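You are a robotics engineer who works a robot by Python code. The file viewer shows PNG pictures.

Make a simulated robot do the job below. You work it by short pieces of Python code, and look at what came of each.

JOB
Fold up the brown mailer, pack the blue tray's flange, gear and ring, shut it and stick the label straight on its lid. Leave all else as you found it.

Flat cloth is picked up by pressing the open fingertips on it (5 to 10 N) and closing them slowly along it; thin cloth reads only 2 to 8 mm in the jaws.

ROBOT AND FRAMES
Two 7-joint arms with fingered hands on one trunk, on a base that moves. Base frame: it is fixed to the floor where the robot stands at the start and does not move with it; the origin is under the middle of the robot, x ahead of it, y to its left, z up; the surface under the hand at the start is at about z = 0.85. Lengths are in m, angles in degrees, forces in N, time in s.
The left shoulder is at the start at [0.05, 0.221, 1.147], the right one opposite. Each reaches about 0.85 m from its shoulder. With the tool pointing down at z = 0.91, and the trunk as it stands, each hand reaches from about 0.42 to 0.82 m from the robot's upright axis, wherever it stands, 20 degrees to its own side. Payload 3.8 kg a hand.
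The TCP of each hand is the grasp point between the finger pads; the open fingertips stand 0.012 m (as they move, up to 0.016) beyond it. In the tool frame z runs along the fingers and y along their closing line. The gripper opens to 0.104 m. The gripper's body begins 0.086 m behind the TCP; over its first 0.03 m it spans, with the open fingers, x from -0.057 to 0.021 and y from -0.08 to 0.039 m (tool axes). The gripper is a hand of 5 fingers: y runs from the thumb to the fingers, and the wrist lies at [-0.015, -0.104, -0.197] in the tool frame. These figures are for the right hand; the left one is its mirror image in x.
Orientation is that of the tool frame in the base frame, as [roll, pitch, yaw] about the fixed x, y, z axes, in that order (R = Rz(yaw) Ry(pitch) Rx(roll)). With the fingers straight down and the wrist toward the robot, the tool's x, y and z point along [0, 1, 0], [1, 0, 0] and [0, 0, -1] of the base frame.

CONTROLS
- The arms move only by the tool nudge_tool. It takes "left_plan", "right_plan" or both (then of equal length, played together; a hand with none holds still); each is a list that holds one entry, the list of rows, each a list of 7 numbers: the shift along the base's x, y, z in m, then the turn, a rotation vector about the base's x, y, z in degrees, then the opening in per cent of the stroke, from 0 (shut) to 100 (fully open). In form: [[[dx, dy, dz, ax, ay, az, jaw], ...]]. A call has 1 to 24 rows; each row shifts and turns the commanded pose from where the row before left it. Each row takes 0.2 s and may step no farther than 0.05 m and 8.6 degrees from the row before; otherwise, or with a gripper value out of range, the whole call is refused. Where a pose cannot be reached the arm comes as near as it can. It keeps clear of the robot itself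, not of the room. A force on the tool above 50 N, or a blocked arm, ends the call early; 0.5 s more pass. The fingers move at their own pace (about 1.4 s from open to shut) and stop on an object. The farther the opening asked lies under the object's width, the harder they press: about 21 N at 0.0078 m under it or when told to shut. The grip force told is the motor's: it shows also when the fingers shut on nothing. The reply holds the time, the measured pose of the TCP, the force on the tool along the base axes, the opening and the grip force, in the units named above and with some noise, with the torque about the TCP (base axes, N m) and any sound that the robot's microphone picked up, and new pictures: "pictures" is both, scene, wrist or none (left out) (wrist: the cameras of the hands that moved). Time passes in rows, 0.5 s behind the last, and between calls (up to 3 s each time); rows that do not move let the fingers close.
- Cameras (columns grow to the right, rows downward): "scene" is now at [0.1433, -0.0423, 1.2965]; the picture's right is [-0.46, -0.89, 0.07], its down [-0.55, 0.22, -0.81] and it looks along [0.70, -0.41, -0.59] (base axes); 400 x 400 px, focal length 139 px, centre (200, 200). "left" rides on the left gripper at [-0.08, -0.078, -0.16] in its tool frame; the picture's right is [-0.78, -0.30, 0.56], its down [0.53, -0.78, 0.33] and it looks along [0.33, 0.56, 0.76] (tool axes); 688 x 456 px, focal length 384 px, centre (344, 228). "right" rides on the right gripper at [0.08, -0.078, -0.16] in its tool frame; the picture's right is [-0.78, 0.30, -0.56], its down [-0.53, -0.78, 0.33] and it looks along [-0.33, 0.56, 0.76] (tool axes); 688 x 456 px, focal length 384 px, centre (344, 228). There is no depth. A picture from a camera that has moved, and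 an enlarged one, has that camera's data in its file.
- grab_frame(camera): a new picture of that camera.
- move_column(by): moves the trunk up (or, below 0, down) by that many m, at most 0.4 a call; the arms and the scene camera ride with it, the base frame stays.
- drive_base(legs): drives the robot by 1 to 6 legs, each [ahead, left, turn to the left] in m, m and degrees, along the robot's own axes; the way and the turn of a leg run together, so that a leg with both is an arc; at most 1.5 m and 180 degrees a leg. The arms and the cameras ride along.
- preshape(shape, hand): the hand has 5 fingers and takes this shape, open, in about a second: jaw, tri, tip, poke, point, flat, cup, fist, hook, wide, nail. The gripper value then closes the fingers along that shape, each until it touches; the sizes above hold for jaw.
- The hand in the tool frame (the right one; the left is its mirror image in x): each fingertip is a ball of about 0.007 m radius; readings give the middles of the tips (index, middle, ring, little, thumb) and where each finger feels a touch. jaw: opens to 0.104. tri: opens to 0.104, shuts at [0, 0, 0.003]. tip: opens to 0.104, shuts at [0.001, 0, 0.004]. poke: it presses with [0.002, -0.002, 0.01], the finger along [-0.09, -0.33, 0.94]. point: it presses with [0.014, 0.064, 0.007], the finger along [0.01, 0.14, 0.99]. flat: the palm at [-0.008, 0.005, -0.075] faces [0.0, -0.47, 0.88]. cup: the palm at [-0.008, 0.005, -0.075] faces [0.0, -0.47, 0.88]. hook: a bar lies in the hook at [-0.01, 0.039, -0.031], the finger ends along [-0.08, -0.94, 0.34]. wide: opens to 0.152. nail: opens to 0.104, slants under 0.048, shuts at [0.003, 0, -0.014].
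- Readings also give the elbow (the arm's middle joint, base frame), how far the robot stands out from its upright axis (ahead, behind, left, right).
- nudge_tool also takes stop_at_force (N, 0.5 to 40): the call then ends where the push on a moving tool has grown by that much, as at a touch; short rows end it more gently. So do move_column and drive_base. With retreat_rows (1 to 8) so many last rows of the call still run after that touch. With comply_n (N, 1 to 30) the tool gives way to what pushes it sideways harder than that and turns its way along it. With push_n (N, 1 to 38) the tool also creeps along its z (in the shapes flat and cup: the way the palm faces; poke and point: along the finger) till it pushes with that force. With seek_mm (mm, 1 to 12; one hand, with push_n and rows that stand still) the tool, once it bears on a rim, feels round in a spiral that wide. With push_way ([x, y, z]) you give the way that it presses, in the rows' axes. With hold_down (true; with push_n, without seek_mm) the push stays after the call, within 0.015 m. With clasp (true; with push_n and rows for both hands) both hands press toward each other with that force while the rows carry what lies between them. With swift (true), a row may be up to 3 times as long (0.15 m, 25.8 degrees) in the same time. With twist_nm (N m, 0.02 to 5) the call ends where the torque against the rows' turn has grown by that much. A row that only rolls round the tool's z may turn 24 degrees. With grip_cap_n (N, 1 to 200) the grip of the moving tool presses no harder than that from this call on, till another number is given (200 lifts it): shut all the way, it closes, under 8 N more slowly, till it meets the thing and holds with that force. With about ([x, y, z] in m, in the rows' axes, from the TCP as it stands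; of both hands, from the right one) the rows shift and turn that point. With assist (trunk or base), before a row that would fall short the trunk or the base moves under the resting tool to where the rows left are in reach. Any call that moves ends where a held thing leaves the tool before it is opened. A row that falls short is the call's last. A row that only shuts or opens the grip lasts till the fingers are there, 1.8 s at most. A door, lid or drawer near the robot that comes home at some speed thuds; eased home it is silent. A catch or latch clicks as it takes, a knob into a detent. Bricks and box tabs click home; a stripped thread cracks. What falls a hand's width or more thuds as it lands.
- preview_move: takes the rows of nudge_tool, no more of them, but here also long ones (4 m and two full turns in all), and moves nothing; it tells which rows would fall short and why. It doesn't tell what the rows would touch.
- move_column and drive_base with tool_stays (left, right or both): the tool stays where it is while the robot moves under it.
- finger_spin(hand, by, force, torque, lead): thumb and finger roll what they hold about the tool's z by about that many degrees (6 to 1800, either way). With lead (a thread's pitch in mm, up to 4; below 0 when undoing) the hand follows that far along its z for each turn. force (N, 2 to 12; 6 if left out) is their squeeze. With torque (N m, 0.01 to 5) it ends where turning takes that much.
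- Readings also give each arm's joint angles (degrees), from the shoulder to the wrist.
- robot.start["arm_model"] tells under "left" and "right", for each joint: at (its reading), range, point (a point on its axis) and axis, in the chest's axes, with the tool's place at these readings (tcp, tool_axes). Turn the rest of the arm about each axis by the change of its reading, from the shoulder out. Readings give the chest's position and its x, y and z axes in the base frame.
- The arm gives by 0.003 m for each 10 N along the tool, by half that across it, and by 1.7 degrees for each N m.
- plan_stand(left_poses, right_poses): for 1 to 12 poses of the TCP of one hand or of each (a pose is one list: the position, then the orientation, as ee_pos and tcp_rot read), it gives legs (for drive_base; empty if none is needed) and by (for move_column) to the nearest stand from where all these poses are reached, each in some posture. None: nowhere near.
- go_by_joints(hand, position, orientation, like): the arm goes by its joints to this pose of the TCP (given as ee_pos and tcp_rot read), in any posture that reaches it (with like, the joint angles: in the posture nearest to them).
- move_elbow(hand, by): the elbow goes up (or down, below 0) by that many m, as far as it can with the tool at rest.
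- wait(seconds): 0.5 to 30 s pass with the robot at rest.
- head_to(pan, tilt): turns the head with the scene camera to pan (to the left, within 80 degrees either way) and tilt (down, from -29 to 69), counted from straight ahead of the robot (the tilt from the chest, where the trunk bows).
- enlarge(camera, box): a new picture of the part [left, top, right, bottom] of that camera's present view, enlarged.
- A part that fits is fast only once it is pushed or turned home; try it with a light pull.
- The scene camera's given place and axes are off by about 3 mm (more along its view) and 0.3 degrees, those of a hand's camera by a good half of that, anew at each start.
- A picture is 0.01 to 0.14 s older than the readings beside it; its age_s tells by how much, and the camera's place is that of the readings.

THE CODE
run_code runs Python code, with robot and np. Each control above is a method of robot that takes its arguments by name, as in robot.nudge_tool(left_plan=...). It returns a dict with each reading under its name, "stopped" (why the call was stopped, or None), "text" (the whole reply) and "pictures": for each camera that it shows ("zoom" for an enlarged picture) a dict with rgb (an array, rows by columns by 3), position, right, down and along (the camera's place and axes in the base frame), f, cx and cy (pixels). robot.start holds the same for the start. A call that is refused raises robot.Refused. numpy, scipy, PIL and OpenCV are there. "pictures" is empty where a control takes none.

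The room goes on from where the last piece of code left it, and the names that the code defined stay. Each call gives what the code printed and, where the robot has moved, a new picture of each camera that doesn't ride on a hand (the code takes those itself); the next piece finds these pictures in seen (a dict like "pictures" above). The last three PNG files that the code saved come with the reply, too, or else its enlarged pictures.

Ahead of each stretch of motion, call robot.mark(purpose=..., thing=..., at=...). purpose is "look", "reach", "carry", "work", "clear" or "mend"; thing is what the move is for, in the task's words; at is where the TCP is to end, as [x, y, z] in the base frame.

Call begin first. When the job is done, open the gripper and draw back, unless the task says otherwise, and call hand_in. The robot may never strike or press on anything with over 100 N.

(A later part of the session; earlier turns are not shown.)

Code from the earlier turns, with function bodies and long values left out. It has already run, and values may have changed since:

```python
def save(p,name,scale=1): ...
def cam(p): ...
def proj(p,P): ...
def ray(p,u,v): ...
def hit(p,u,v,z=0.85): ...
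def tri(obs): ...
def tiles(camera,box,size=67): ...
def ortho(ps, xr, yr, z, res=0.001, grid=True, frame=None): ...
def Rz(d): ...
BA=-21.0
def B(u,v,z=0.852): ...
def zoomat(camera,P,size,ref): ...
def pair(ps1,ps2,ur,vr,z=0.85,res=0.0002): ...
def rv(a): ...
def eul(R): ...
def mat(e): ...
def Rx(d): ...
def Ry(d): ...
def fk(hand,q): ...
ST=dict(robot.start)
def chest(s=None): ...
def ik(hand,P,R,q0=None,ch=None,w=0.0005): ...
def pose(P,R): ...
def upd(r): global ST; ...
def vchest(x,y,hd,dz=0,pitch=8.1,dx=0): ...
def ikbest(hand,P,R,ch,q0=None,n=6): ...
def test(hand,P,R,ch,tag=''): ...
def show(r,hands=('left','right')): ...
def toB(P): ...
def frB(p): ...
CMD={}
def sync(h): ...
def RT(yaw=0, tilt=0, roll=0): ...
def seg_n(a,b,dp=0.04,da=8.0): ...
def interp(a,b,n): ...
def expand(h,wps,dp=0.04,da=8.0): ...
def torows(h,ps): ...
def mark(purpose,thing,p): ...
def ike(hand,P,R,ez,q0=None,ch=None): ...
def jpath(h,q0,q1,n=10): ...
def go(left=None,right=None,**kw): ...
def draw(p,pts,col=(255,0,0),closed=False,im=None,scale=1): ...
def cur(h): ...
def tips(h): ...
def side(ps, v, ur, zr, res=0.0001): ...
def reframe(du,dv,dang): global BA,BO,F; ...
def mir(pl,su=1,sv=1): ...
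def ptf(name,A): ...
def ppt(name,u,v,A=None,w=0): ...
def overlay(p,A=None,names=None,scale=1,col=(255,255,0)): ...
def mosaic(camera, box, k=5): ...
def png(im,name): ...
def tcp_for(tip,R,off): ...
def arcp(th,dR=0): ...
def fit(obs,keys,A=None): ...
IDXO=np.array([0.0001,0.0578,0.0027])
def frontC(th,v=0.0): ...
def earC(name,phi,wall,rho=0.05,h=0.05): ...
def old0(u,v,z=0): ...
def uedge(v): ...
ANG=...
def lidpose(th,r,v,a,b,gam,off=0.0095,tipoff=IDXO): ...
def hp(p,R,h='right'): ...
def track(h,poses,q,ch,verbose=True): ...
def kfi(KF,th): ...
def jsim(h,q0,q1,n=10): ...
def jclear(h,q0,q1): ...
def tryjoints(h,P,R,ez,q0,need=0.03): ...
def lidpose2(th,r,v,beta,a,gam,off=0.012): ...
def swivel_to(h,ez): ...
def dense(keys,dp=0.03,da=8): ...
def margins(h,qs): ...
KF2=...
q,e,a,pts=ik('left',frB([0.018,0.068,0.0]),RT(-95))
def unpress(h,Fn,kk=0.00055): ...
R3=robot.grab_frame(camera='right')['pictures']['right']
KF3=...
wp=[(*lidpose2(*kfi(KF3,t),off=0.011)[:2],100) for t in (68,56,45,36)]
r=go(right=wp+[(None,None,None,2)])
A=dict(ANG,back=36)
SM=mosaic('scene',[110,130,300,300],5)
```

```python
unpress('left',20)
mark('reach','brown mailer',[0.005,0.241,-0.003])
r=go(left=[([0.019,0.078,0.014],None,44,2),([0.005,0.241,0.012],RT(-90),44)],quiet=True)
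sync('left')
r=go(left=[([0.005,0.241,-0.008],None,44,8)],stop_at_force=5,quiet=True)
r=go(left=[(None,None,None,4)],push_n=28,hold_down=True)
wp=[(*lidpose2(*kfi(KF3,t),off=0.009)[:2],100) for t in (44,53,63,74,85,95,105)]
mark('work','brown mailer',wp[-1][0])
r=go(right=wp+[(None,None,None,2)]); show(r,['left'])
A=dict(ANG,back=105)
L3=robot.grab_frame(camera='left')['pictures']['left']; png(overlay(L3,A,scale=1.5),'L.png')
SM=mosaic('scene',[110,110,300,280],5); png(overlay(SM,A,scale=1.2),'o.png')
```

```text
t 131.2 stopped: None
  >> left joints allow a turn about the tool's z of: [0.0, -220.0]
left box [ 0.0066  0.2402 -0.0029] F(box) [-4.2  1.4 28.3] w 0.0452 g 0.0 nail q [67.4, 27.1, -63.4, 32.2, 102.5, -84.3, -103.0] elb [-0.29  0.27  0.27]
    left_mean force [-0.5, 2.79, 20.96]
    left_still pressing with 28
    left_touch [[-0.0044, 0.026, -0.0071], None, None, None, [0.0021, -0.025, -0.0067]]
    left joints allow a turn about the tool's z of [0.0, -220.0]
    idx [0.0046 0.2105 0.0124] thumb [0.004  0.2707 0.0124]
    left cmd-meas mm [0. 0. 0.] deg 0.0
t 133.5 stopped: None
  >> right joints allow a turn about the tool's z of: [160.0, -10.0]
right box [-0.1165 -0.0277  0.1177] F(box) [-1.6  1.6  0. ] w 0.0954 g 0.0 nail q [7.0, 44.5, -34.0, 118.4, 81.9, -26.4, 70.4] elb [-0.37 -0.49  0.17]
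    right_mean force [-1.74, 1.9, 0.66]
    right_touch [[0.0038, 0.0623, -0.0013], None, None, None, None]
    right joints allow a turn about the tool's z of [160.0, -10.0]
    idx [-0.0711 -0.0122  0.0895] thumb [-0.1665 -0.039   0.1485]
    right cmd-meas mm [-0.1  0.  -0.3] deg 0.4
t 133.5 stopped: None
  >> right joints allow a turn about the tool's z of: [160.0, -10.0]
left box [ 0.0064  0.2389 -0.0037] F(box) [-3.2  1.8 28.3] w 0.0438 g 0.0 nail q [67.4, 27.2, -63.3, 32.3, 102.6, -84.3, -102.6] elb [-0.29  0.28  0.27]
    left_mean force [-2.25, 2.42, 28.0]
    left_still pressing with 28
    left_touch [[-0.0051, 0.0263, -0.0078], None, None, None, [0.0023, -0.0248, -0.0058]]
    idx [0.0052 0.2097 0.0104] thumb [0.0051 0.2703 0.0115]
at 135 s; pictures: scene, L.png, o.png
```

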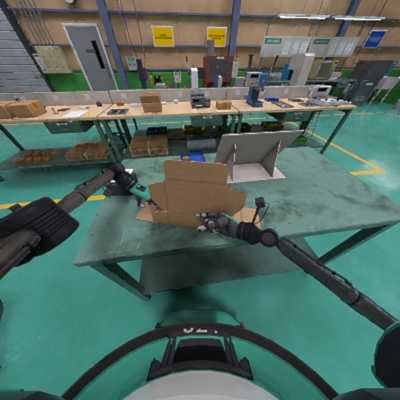

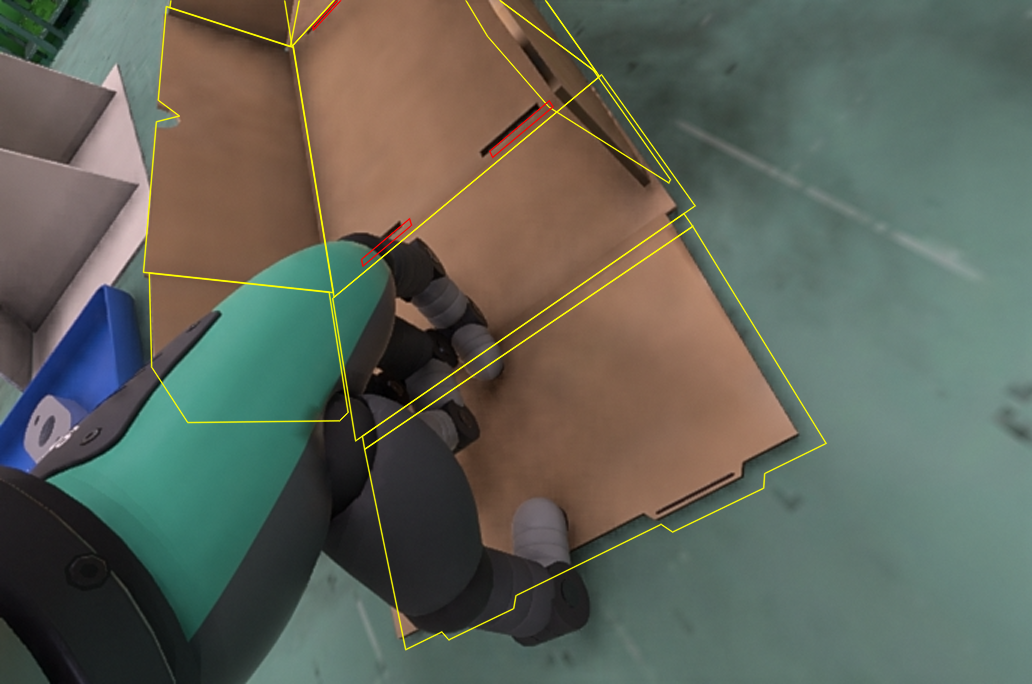

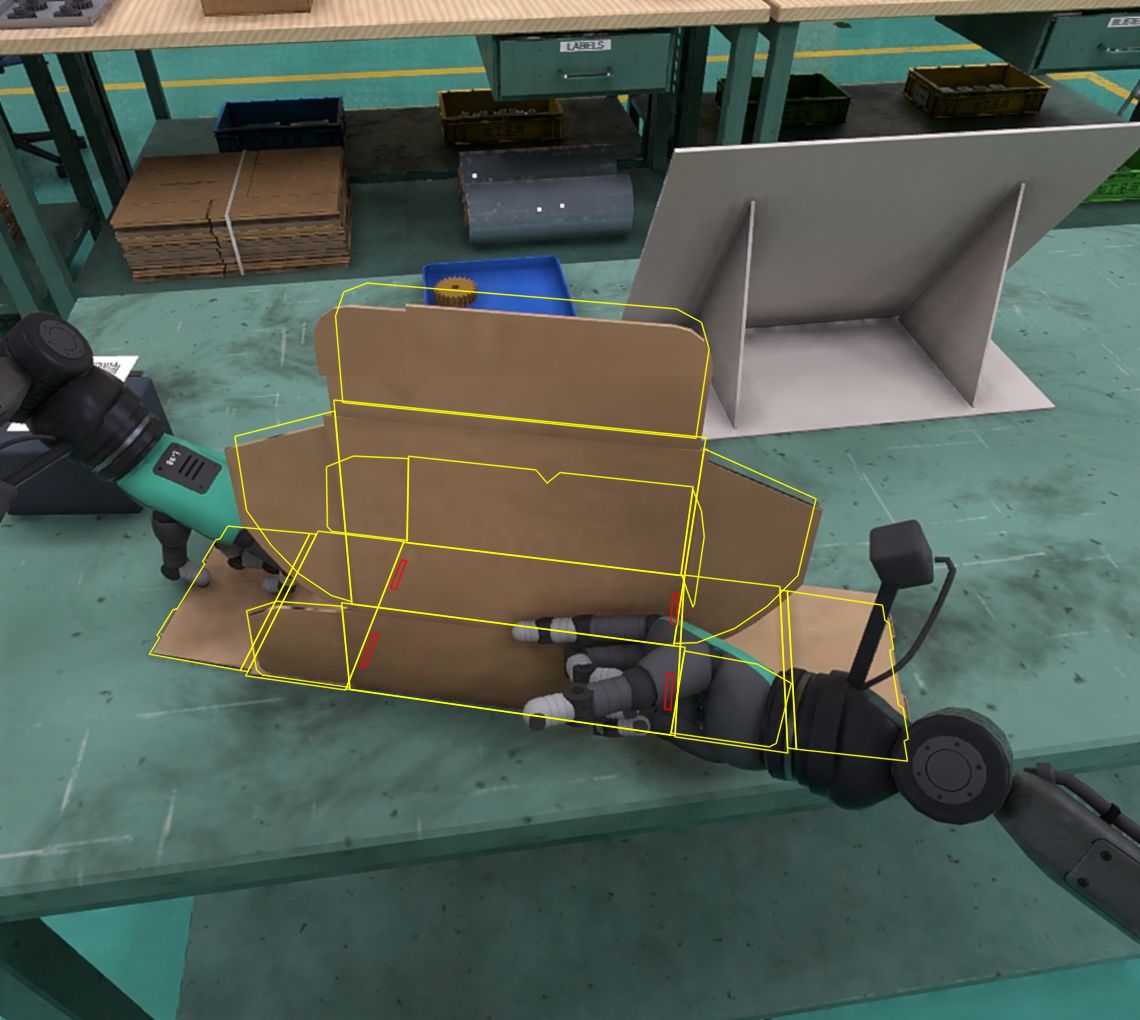

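```python
wp=[(*lidpose2(*kfi(KF3,t),off=0.008)[:2],100) for t in (114,123,132,140,147)]
mark('work','brown mailer',wp[-1][0])
r=go(right=wp+[(None,None,None,2)]); show(r,['left'])
A=dict(ANG,back=140)
L3=robot.grab_frame(camera='left')['pictures']['left']; png(overlay(L3,A,scale=1.5),'L.png')
SM=mosaic('scene',[110,110,300,280],5); png(overlay(SM,A,scale=1.2),'o.png')
```

```text
t 136.6 stopped: None
  >> right joints allow a turn about the tool's z of: [110.0, -160.0]
right box [-0.0438 -0.0201  0.1059] F(box) [-4.5 -2.6  8.7] w 0.0902 g 0.0 nail q [26.6, 36.9, -36.9, 102.2, 81.9, -52.6, 99.8] elb [-0.3  -0.45  0.16]
    right_mean force [-4.59, -0.02, 7.67]
    right_touch [[0.0032, 0.0604, -0.0142], None, None, None, None]
    right joints allow a turn about the tool's z of [110.0, -160.0]
    idx [-0.0199 -0.0118  0.0579] thumb [-0.0713 -0.0245  0.1595]
    right cmd-meas mm [ 2.5 -0.8 -4.3] deg 0.4
t 136.6 stopped: None
  >> right joints allow a turn about the tool's z of: [110.0, -160.0]
left box [ 0.0061  0.2393 -0.0036] F(box) [ 0.6  2.8 26.4] w 0.0457 g 0.1 nail q [67.3, 27.2, -63.2, 32.2, 102.7, -84.2, -102.7] elb [-0.29  0.28  0.27]
    left_mean force [0.74, 3.41, 26.75]
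    left_still pressing with 28
    left_touch [[-0.0051, 0.0262, -0.0075], None, None, None, [0.0027, -0.0249, -0.006]]
    idx [0.0058 0.2095 0.0104] thumb [0.0047 0.2696 0.0118]
at 139 s; pictures: scene, L.png, o.png
```

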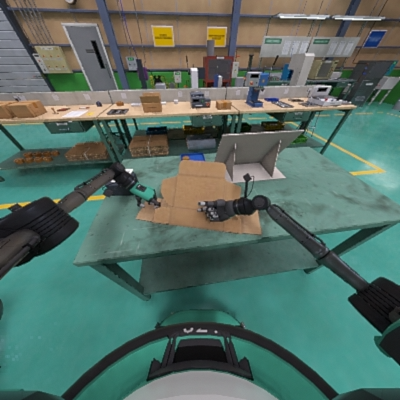

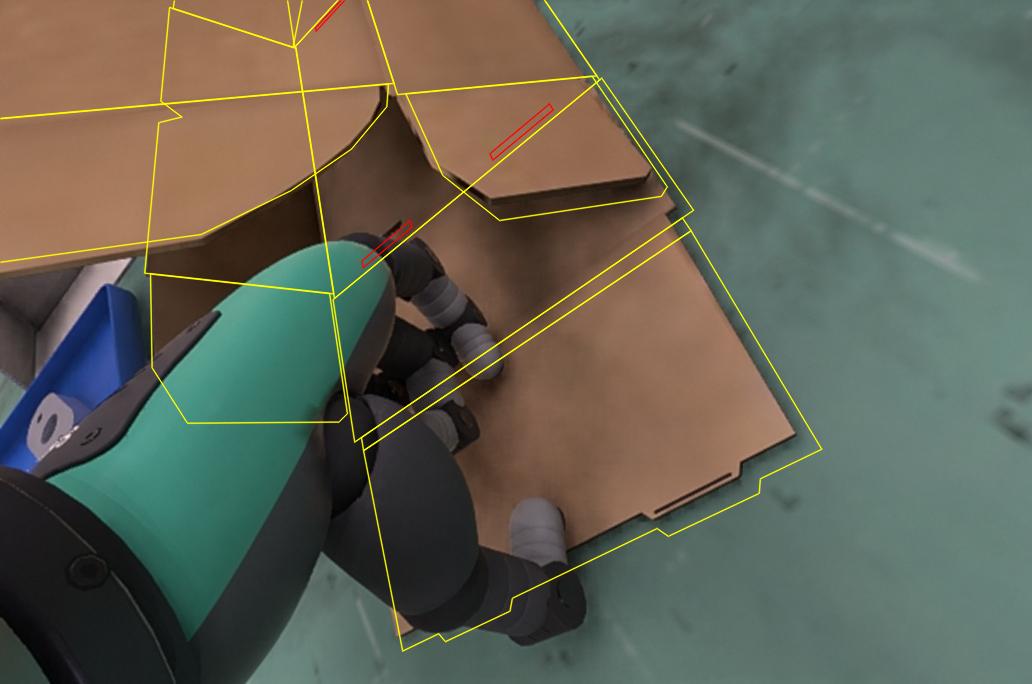

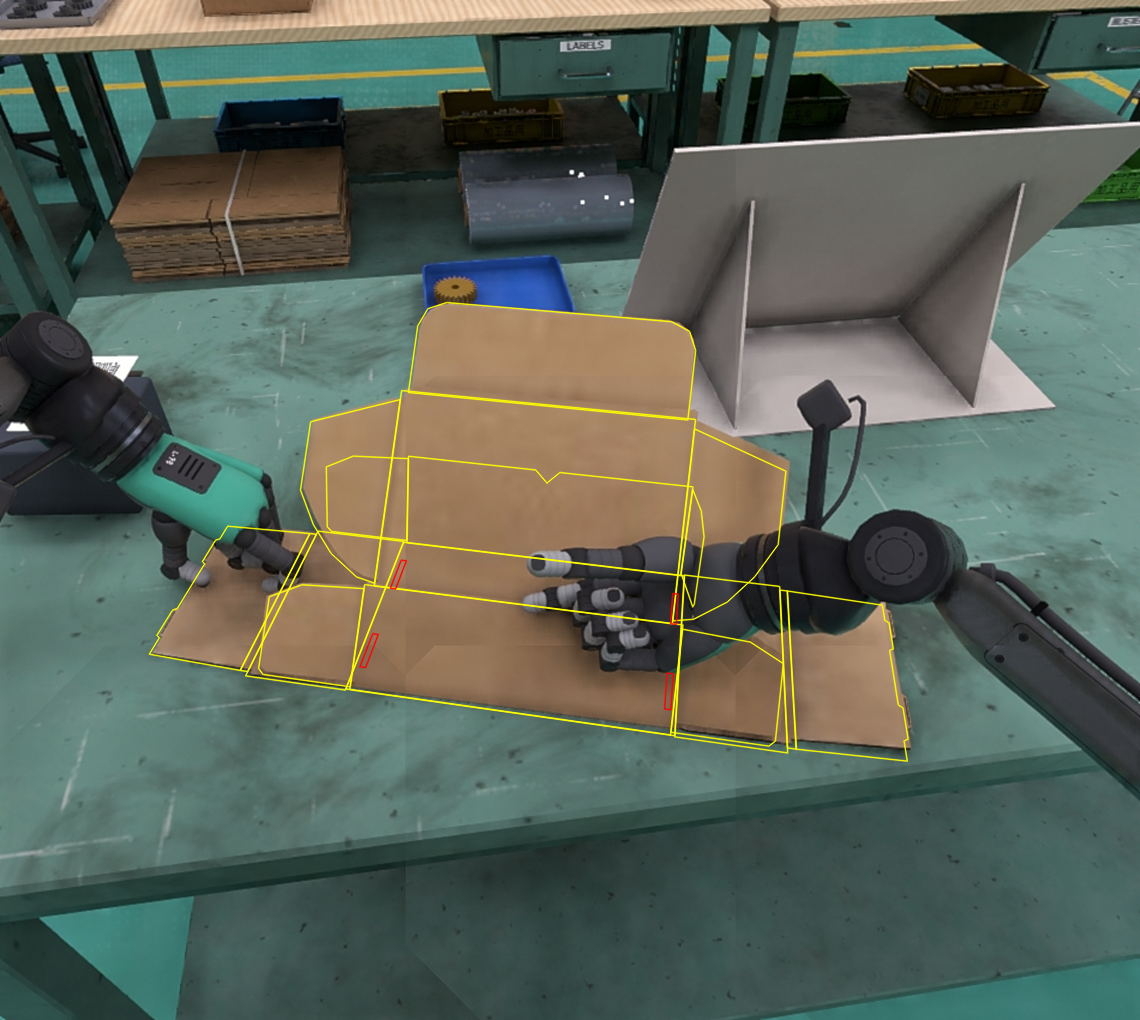

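```python
def RS(beta,pitch,roll=0,h='right'):
    b,p=np.radians([beta,pitch]); sg=1 if h=='right' else -1
    f=np.array([-np.sin(b)*np.cos(p),sg*np.cos(b)*np.cos(p),-np.sin(p)])
    x0=np.array([0,0,1.])-f[2]*f; x0=sg*x0/np.linalg.norm(x0); y0=np.cross(f,x0); g=np.radians(roll)*sg
    x=x0*np.cos(g)+y0*np.sin(g)
    return Rz(BA)@np.stack([x,np.cross(f,x),f],1)
wp=[(*lidpose2(*kfi(KF3,t),off=0.011)[:2],100) for t in (132,118,104,90,76)]
Re=RS(0,20,0)
wp+=[(tcp_for([-0.135,-0.10,0.07],RS(5,14,6),IDXO),RS(5,14,6),100),(tcp_for([-0.122,-0.176,0.05],Re,IDXO),Re,100)]
sync('right')
qs=track('right',[(toB(x[0]),x[1]) for x in expand('right',wp)],ST['right_joint angles'],None,False); print(margins('right',qs),np.round(qs[-1]))
EB=[(5,79,0),(12,84,0),(22,89,0),(35,92,0),(50,93,0),(65,92,0),(80,89,3),(93,84,7),(106,79,12),(118,74,17),(130,69,21),(141,65,25),(151,62,28)]
def ebwp(lst): return [(tcp_for(earC('beR',p,w,np.interp(p,[70,130],[0.058,0.046]),np.interp(p,[70,130],[0.048,0.04])),RS(b,20),IDXO),RS(b,20),100) for p,w,b in lst]
track('right',[(w[0],w[1]) for w in ebwp(EB)[::3]],qs[-1],None)
mark('reach','brown mailer',wp[-1][0])
r=go(right=wp+[(None,None,None,1)])
A=dict(ANG,back=75)
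L3=robot.grab_frame(camera='left')['pictures']['left']; png(overlay(L3,A,scale=1.5),'L.png')
SM=mosaic('scene',[110,110,300,280],5); png(overlay(SM,A,scale=1.2),'o.png')
R3=robot.grab_frame(camera='right')['pictures']['right']; png(overlay(R3,A,scale=1.5),'R.png')
```

```text
[ 23.  53. 111.  12.  57.  67.  75.] [-43.  33.   5. 128. 102. -25.  -4.]
0 [-36.  36.   3. 124. 101. -25.   1.] 0.0 0.0 elb [-0.54 -0.5   0.18] wr [-0.25 -0.37  0.1 ]
1 [-26.  38.  -2. 119.  97. -25.   7.] 0.0 0.0 elb [-0.5  -0.5   0.16] wr [-0.21 -0.36  0.1 ]
2 [-15.  37.  -9. 114.  92. -27.  13.] 0.0 0.0 elb [-0.47 -0.49  0.15] wr [-0.18 -0.34  0.1 ]
3 [ -7.  37. -11. 109. 100. -41.   4.] 0.0 0.0 elb [-0.44 -0.48  0.14] wr [-0.14 -0.34  0.11]
4 [ -2.  36. -14. 104. 104. -51.  -1.] 0.0 0.0 elb [-0.41 -0.47  0.14] wr [-0.12 -0.33  0.11]
t 143.9 stopped: None
  >> right joints allow a turn about the tool's z of: [0.0, -180.0]
right box [-0.1776 -0.1796  0.0454] F(box) [-0.7  0.2 -0.8] w 0.0909 g 0.0 nail q [-43.0, 36.6, 3.3, 127.0, 107.8, -21.6, -8.2] elb [-0.56 -0.51  0.2 ]
    right joints allow a turn about the tool's z of [0.0, -180.0]
    idx [-0.1194 -0.178   0.0456] thumb [-0.2369 -0.1773  0.0445]
    right cmd-meas mm [-2.2  1.   5.4] deg 0.4
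at 148 s; pictures: scene, L.png, o.png, R.png
```

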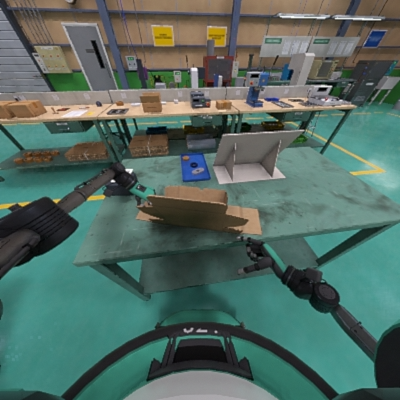

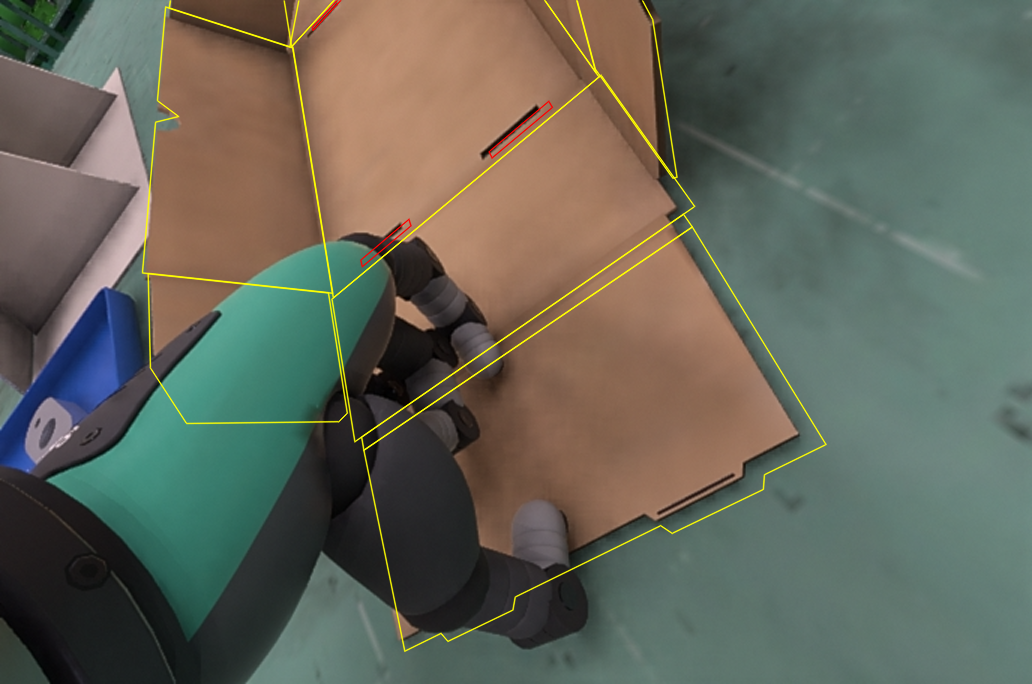

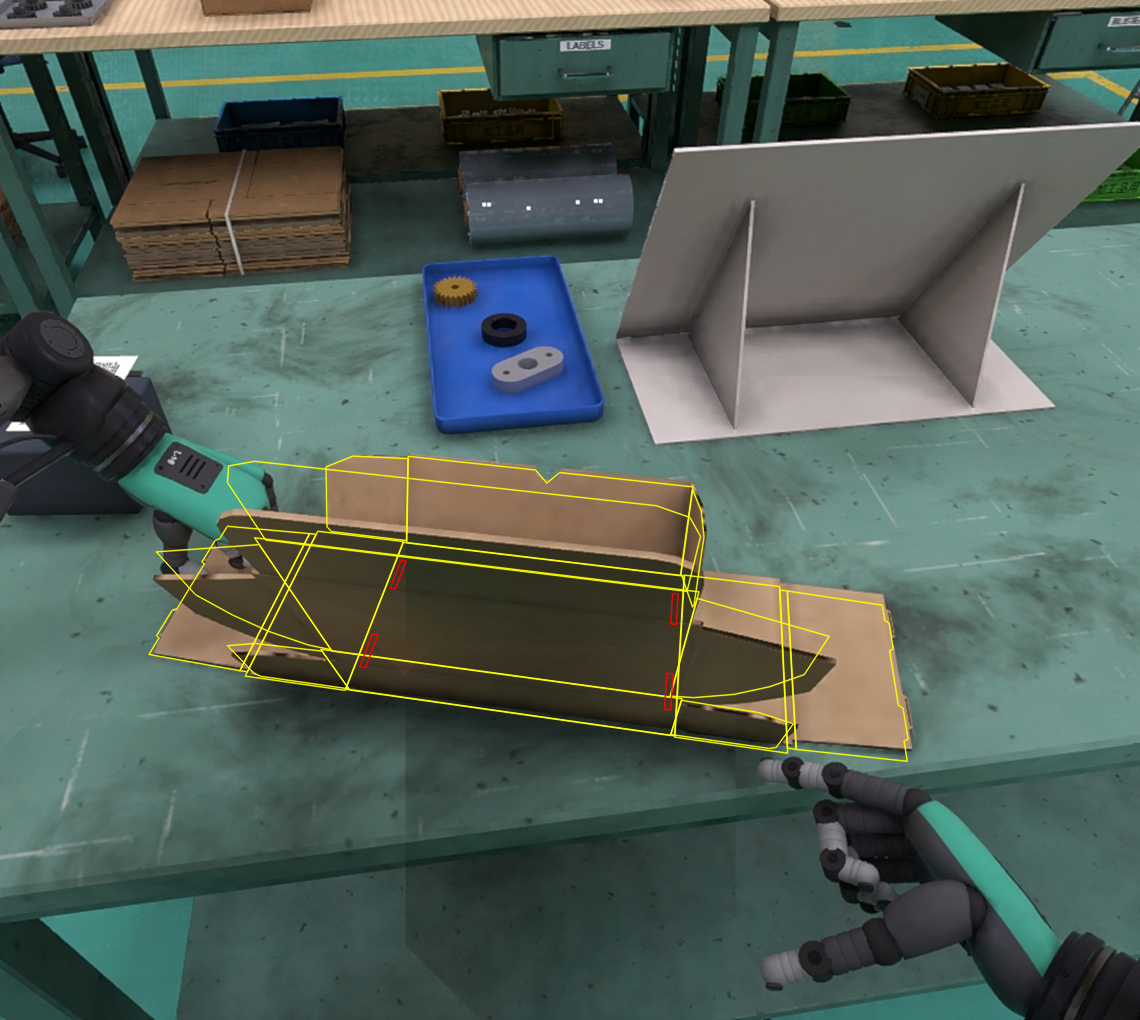

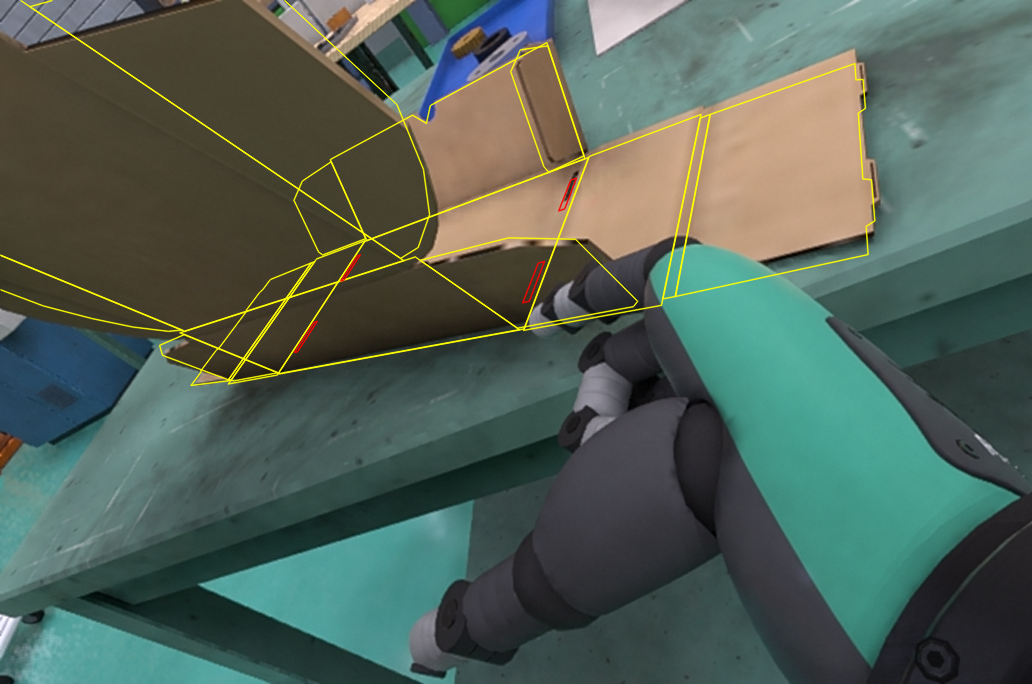

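```python
k=1.2
A=fit([('inR',-0.071,-0.28,SM,910/k,747/k),('inR',0.071,-0.28,SM,884/k,594/k),('inL',-0.071,0.28,SM,150/k,653/k),('outR',0.078,-0.199,SM,779/k,578/k),('inR',0.071,-0.28,R3,855/1.5,51/1.5),('outR',0.078,-0.199,R3,702/1.5,108/1.5)],['du','dv','yaw'])
reframe(A['du'],A['dv'],A['yaw']); ANG.update(du=0,dv=0,yaw=0)
E1,E2=old0(-0.217,0.18),old0(-0.153,-0.29)
ANG=fit([('wingR',-0.273,-0.178,SM,835/k,661/k),('wingL',-0.273,0.178,SM,155/k,577/k),('wingR',-0.297,-0.1105,R3,28/1.5,46/1.5),('beR',-0.137,-0.19,SM,793/k,730/k),('front',0.154,-0.118,SM,693/k,483/k)],['back','lid','front'],dict(ANG,back=70))
sync('right')
EB=[(3,71,0),(10,77,0),(20,82,0),(35,85,0),(50,86,0),(65,85,0),(80,83,3)]
wp=ebwp(EB); mark('work','brown mailer',wp[-1][0])
r=go(right=wp+[(None,None,None,2)])
A=dict(ANG,back=83,beR=80)
SM=mosaic('scene',[170,150,300,280],5); png(overlay(SM,A,scale=1.5),'o.png')
R3=robot.grab_frame(camera='right')['pictures']['right']; png(overlay(R3,A,scale=1.5),'R.png')
```

```text
{'du': 0.0057, 'dv': -0.0016, 'yaw': 1.1104} rms 0.89
{'back': 63.5738, 'lid': 9.1769, 'front': 69.3728} rms 1.44
t 149.9 stopped: None
  >> right joints allow a turn about the tool's z of: [0.0, 0.0]
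right box [-0.0873 -0.1407  0.0577] F(box) [-0.1 -0.8  0.4] w 0.091 g 0.2 nail q [-12.0, 47.0, -14.4, 114.2, 100.3, -20.2, 12.1] elb [-0.45 -0.51  0.18]
    right_mean force [-0.26, -0.81, -0.02]
    right_touch [[0.0047, 0.0551, 0.0109], None, None, None, None]
    right joints allow a turn about the tool's z of [0.0, 0.0]
    idx [-0.0385 -0.1336  0.0568] thumb [-0.1481 -0.1428  0.058 ]
    right cmd-meas mm [ 0.2 -2.  -2.5] deg 0.3
at 152 s; pictures: scene, o.png, R.png
```

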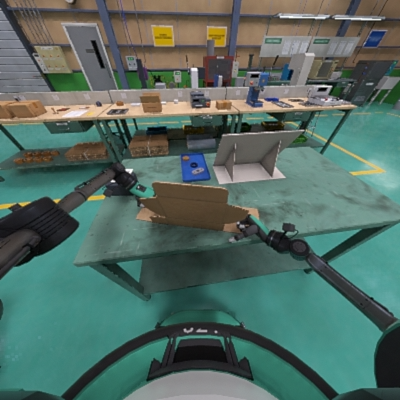

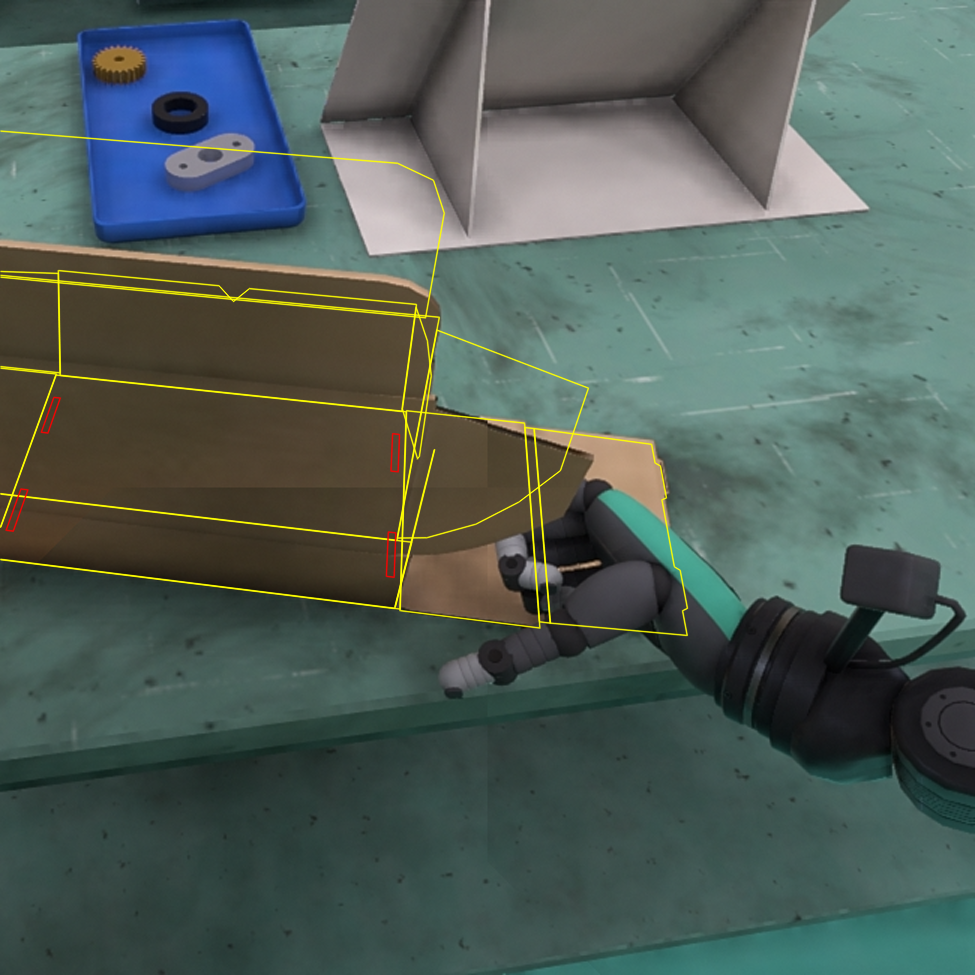

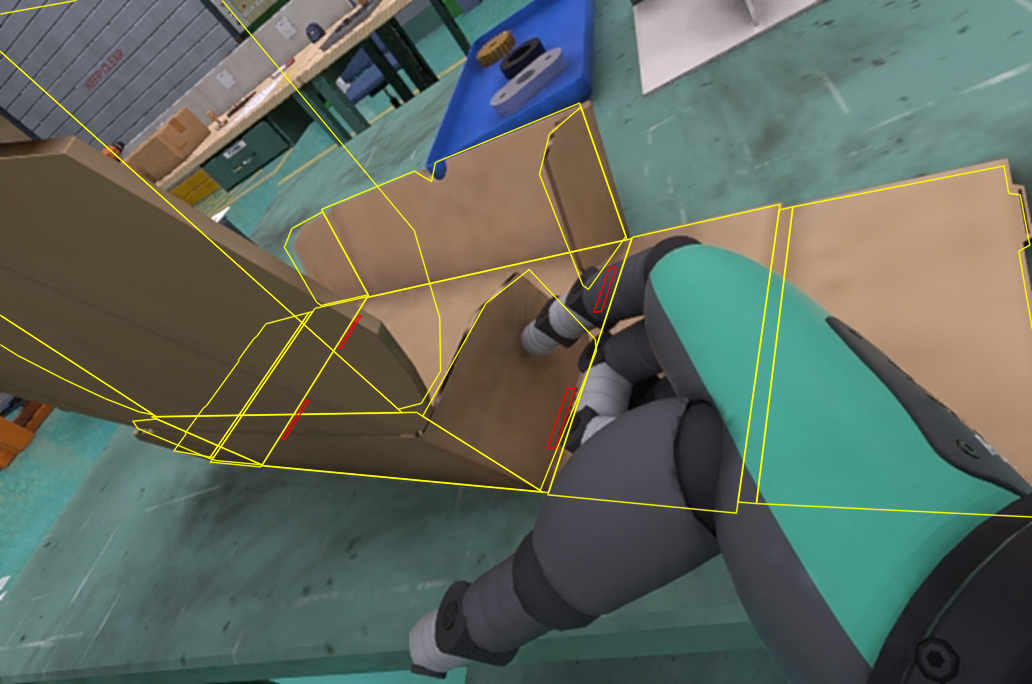

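```python
ANG.update(lid=2)
EB=[(93,74,7),(106,70,12),(118,66,17),(130,62,22),(141,59,26),(151,57,30)]
wp=[(tcp_for(earC('beR',p,w,0.05,0.032),RS(b,21),IDXO+[0.004,-0.003,0]),RS(b,21),100) for p,w,b in EB]
print(np.round([earC('beR',p,w,0.05,0.032) for p,w,b in EB],3), [round(hp(w[0],w[1])[:,2].min(),3) for w in wp])
mark('work','brown mailer',wp[-1][0])
r=go(right=wp+[(None,None,None,2)])
A=dict(ANG,back=57,beR=151)
SM=mosaic('scene',[150,150,290,280],5); png(overlay(SM,A,scale=1.5),'o.png')
R3=robot.grab_frame(camera='right')['pictures']['right']; png(overlay(R3,A,scale=1.5),'R.png')
```

```text
[[-0.037 -0.125  0.046]
 [-0.04  -0.113  0.049]
 [-0.046 -0.103  0.051]
 [-0.053 -0.093  0.051]
 [-0.06  -0.085  0.049]
 [-0.067 -0.079  0.046]] [np.float64(0.009), np.float64(0.012), np.float64(0.014), np.float64(0.014), np.float64(0.012), np.float64(0.009)]
t 153.9 stopped: None
  >> right joints allow a turn about the tool's z of: [190.0, -100.0]
right box [-0.1128 -0.1078  0.0454] F(box) [-0.  -0.6 -0.3] w 0.0897 g 0.2 nail q [5.3, 40.2, -21.1, 98.9, 110.2, -51.4, -5.4] elb [-0.39 -0.47  0.15]
    right_mean force [-0.12, -0.69, 0.08]
    right_touch [[-0.001, 0.0493, 0.0083], None, None, None, None]
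    right joints allow a turn about the tool's z of [190.0, -100.0]
    idx [-0.0704 -0.0786  0.0447] thumb [-0.1657 -0.1377  0.0455]
    right cmd-meas mm [ 0.2 -1.9 -2.2] deg 0.3
at 156 s; pictures: scene, o.png, R.png
```

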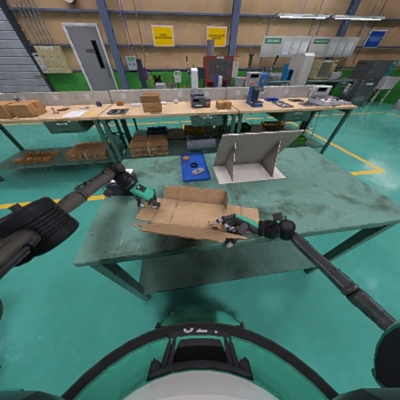

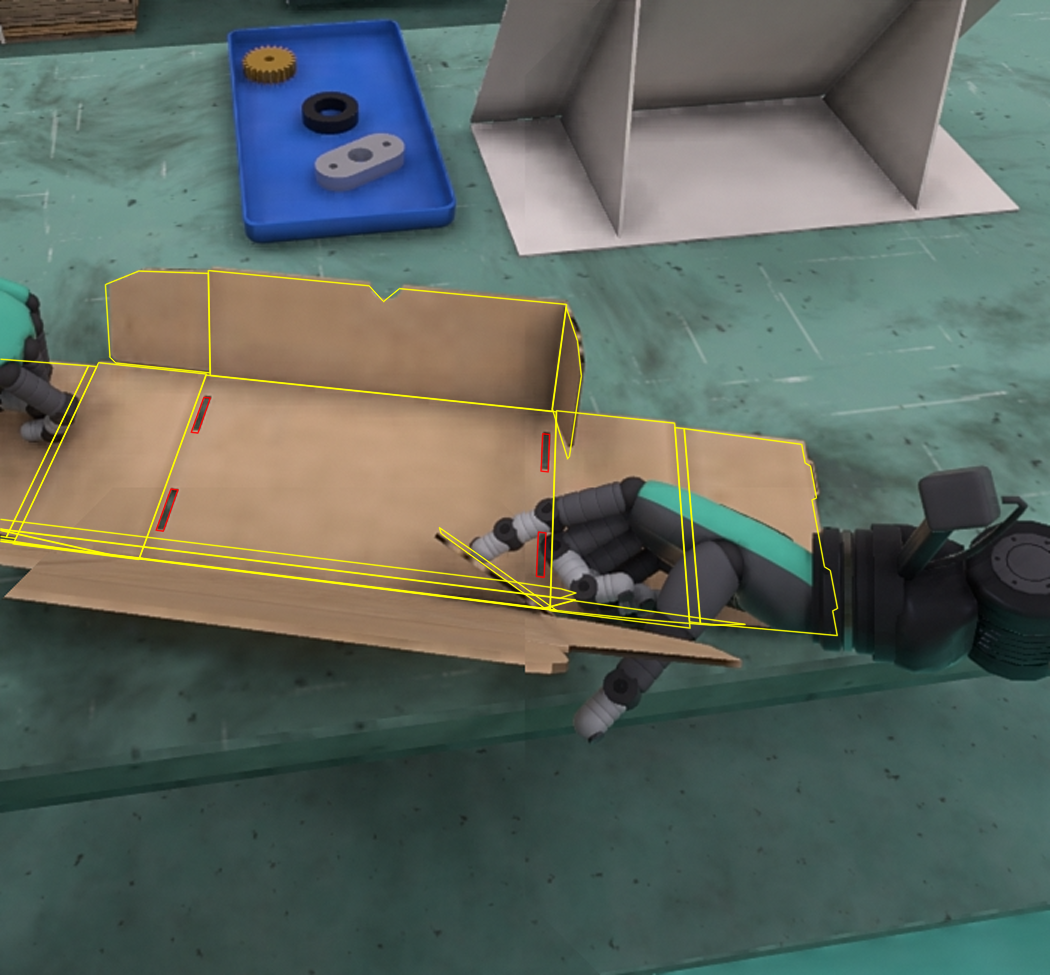

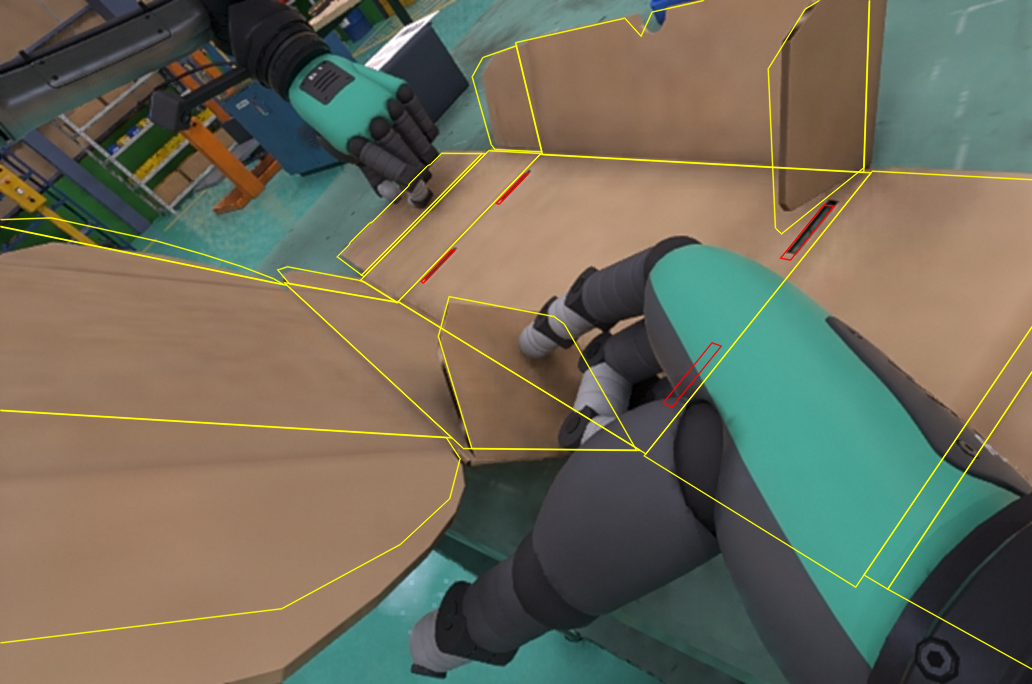

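```python
THO=np.array([-0.0004,-0.0589,0.002]); IDR=IDXO+[0.004,-0.003,0]
wp=[(tcp_for(earC('beR',p,w,0.05,0.034),RS(b,21),IDR),RS(b,21),100) for p,w,b in[(135,55,24),(115,56,15),(95,56,6)]]
wp+=[(tcp_for([-0.04,-0.148,0.058],RS(-8,21),IDR),RS(-8,21),100),(tcp_for([-0.128,-0.103,0.057],RS(-20,21),THO),RS(-20,21),100),(tcp_for([-0.088,-0.103,0.06],RS(-21,21),THO),RS(-21,21),100,3)]
for w in wp: H=hp(w[0],w[1]); print(H[0].round(3),H[1].round(3),H[5].round(3),H[:,2].min().round(3))
qs=track('right',[(toB(x[0]),x[1]) for x in expand('right',wp)],ST['right_joint angles'],None,False); print(margins('right',qs),np.round(qs[-1]), 'min|q6|',np.abs(np.array(qs)[:,5]).min())
wp2=[(tcp_for([-0.10,-0.125,0.06],RS(-15,21),THO),RS(-15,21),100),(tcp_for([-0.07,-0.16,0.06],RS(0,22),THO),RS(0,22),100),(tcp_for([0.125,-0.15,0.06],RS(18,24),IDR),RS(18,24),100),(tcp_for([0.122,-0.103,0.06],RS(24,24),IDR),RS(24,24),100),(tcp_for([0.089,-0.103,0.062],RS(24,24),IDR),RS(24,24),100,3)]
for w in wp2: H=hp(w[0],w[1]); print(H[0].round(3),H[1].round(3),H[5].round(3),H[:,2].min().round(3))
qs=track('right',[(toB(x[0]),x[1]) for x in expand('right',wp+wp2)],ST['right_joint angles'],None,False); print(margins('right',qs),np.round(qs[-1]))
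print(np.round(qs[::2]))
```

```text
[-0.059 -0.089  0.05 ] [-0.165 -0.138  0.05 ] [-0.09  -0.162  0.016] 0.016
[-0.052 -0.106  0.053] [-0.164 -0.137  0.054] [-0.094 -0.172  0.02 ] 0.02
[-0.051 -0.124  0.054] [-0.167 -0.137  0.054] [-0.103 -0.183  0.021] 0.021
[-0.037 -0.15   0.054] [-0.153 -0.134  0.054] [-0.102 -0.194  0.021] 0.021
[-0.018 -0.142  0.057] [-0.128 -0.103  0.057] [-0.091 -0.172  0.024] 0.024
[ 0.022 -0.144  0.06 ] [-0.088 -0.103  0.06 ] [-0.052 -0.173  0.027] 0.027
[ 43.  30. 129.  21.  55.  70. 128.] [-15.   7.  -3. 118.  37. -30.  44.] min|q6| 15.904928426718357
[ 0.013 -0.154  0.06 ] [-0.1   -0.125  0.06 ] [-0.057 -0.191  0.027] 0.027
[ 0.047 -0.159  0.06 ] [-0.07 -0.16  0.06] [-0.011 -0.213  0.028] 0.028
[ 0.128 -0.15   0.056] [ 0.017 -0.187  0.057] [ 0.09  -0.221  0.026] 0.026
[ 0.125 -0.103  0.056] [ 0.019 -0.151  0.057] [ 0.095 -0.177  0.026] 0.026
[ 0.092 -0.103  0.058] [-0.014 -0.151  0.059] [ 0.062 -0.177  0.028] 0.028
[ 43.  30. 129.  21.  55.  46. 128.] [ 28.  22. -10.  69.  92. -67.  -5.]
[[  0.  42. -18. 104. 109. -45.  -2.]
 [ -7.  44. -16. 110. 106. -34.   3.]
 [-14.  47. -14. 116. 100. -22.  10.]
 [-22.  34.  -6. 121.  67. -20.  35.]
 [-23.   9.  -4. 123.  39. -27.  43.]
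 [-18.   7.  -3. 120.  38. -29.  44.]
 [-16.  18.  -3. 118.  52. -29.  39.]
 [ -2.  26.  -1. 103.  82. -42.  16.]
 [ 18.  25.  -5.  79.  91. -58.   1.]
 [ 33.  22.  -9.  60.  93. -67.  -8.]
 [ 33.  20. -10.  61.  93. -68.  -8.]
 [ 28.  22. -10.  69.  92. -67.  -5.]]
at 156 s; pictures: none, as the robot has not moved
```

```python
wp2[0]=(tcp_for([-0.118,-0.133,0.06],RS(-15,21),THO),RS(-15,21),100); wp2[1]=(tcp_for([-0.095,-0.162,0.06],RS(0,22),THO),RS(0,22),100)
mark('work','brown mailer',wp[-1][0])
r=go(right=wp+[(None,None,None,1)])
mark('work','brown mailer',wp2[-1][0])
r=go(right=wp2+[(None,None,None,1)])
A=dict(ANG,back=68,beR=84,front=88)
SM=mosaic('scene',[120,130,290,270],5); png(overlay(SM,A,scale=1.3),'o.png')
R3=robot.grab_frame(camera='right')['pictures']['right']; png(overlay(R3,A,scale=1.5),'R.png')
L3=robot.grab_frame(camera='left')['pictures']['left']; png(overlay(L3,A,scale=1.5),'L.png')
```

```text
t 158.8 stopped: None
  >> right joints allow a turn about the tool's z of: [30.0, -320.0]
right box [-0.033  -0.1239  0.0629] F(box) [-1.3  0.1 -0.5] w 0.0898 g 0.1 nail q [-14.8, 12.1, -5.6, 118.3, 33.5, -27.7, 52.3] elb [-0.51 -0.36  0.1 ]
    right_touch [None, None, None, None, [0.0022, -0.0527, 0.0035]]
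    right joints allow a turn about the tool's z of [30.0, -320.0]
    idx [ 0.0223 -0.1429  0.0628] thumb [-0.0895 -0.1015  0.063 ]
    right cmd-meas mm [-0.7 -1.9 -1.8] deg 0.3
t 162.3 stopped: None
  >> right joints allow a turn about the tool's z of: [120.0, -40.0]
right box [ 0.0396 -0.1271  0.0624] F(box) [ 0.9  0.7 -0.3] w 0.0953 g 0.0 nail q [30.5, 30.9, -23.3, 70.1, 105.4, -59.1, -5.3] elb [-0.3  -0.42  0.16]
    right_touch [[0.0022, 0.0495, 0.0049], None, None, None, None]
    right joints allow a turn about the tool's z of [120.0, -40.0]
    idx [ 0.0882 -0.1027  0.0603] thumb [-0.0164 -0.15    0.0616]
    right cmd-meas mm [ 1. -2. -3.] deg 0.4
at 165 s; pictures: scene, o.png, R.png, L.png
```

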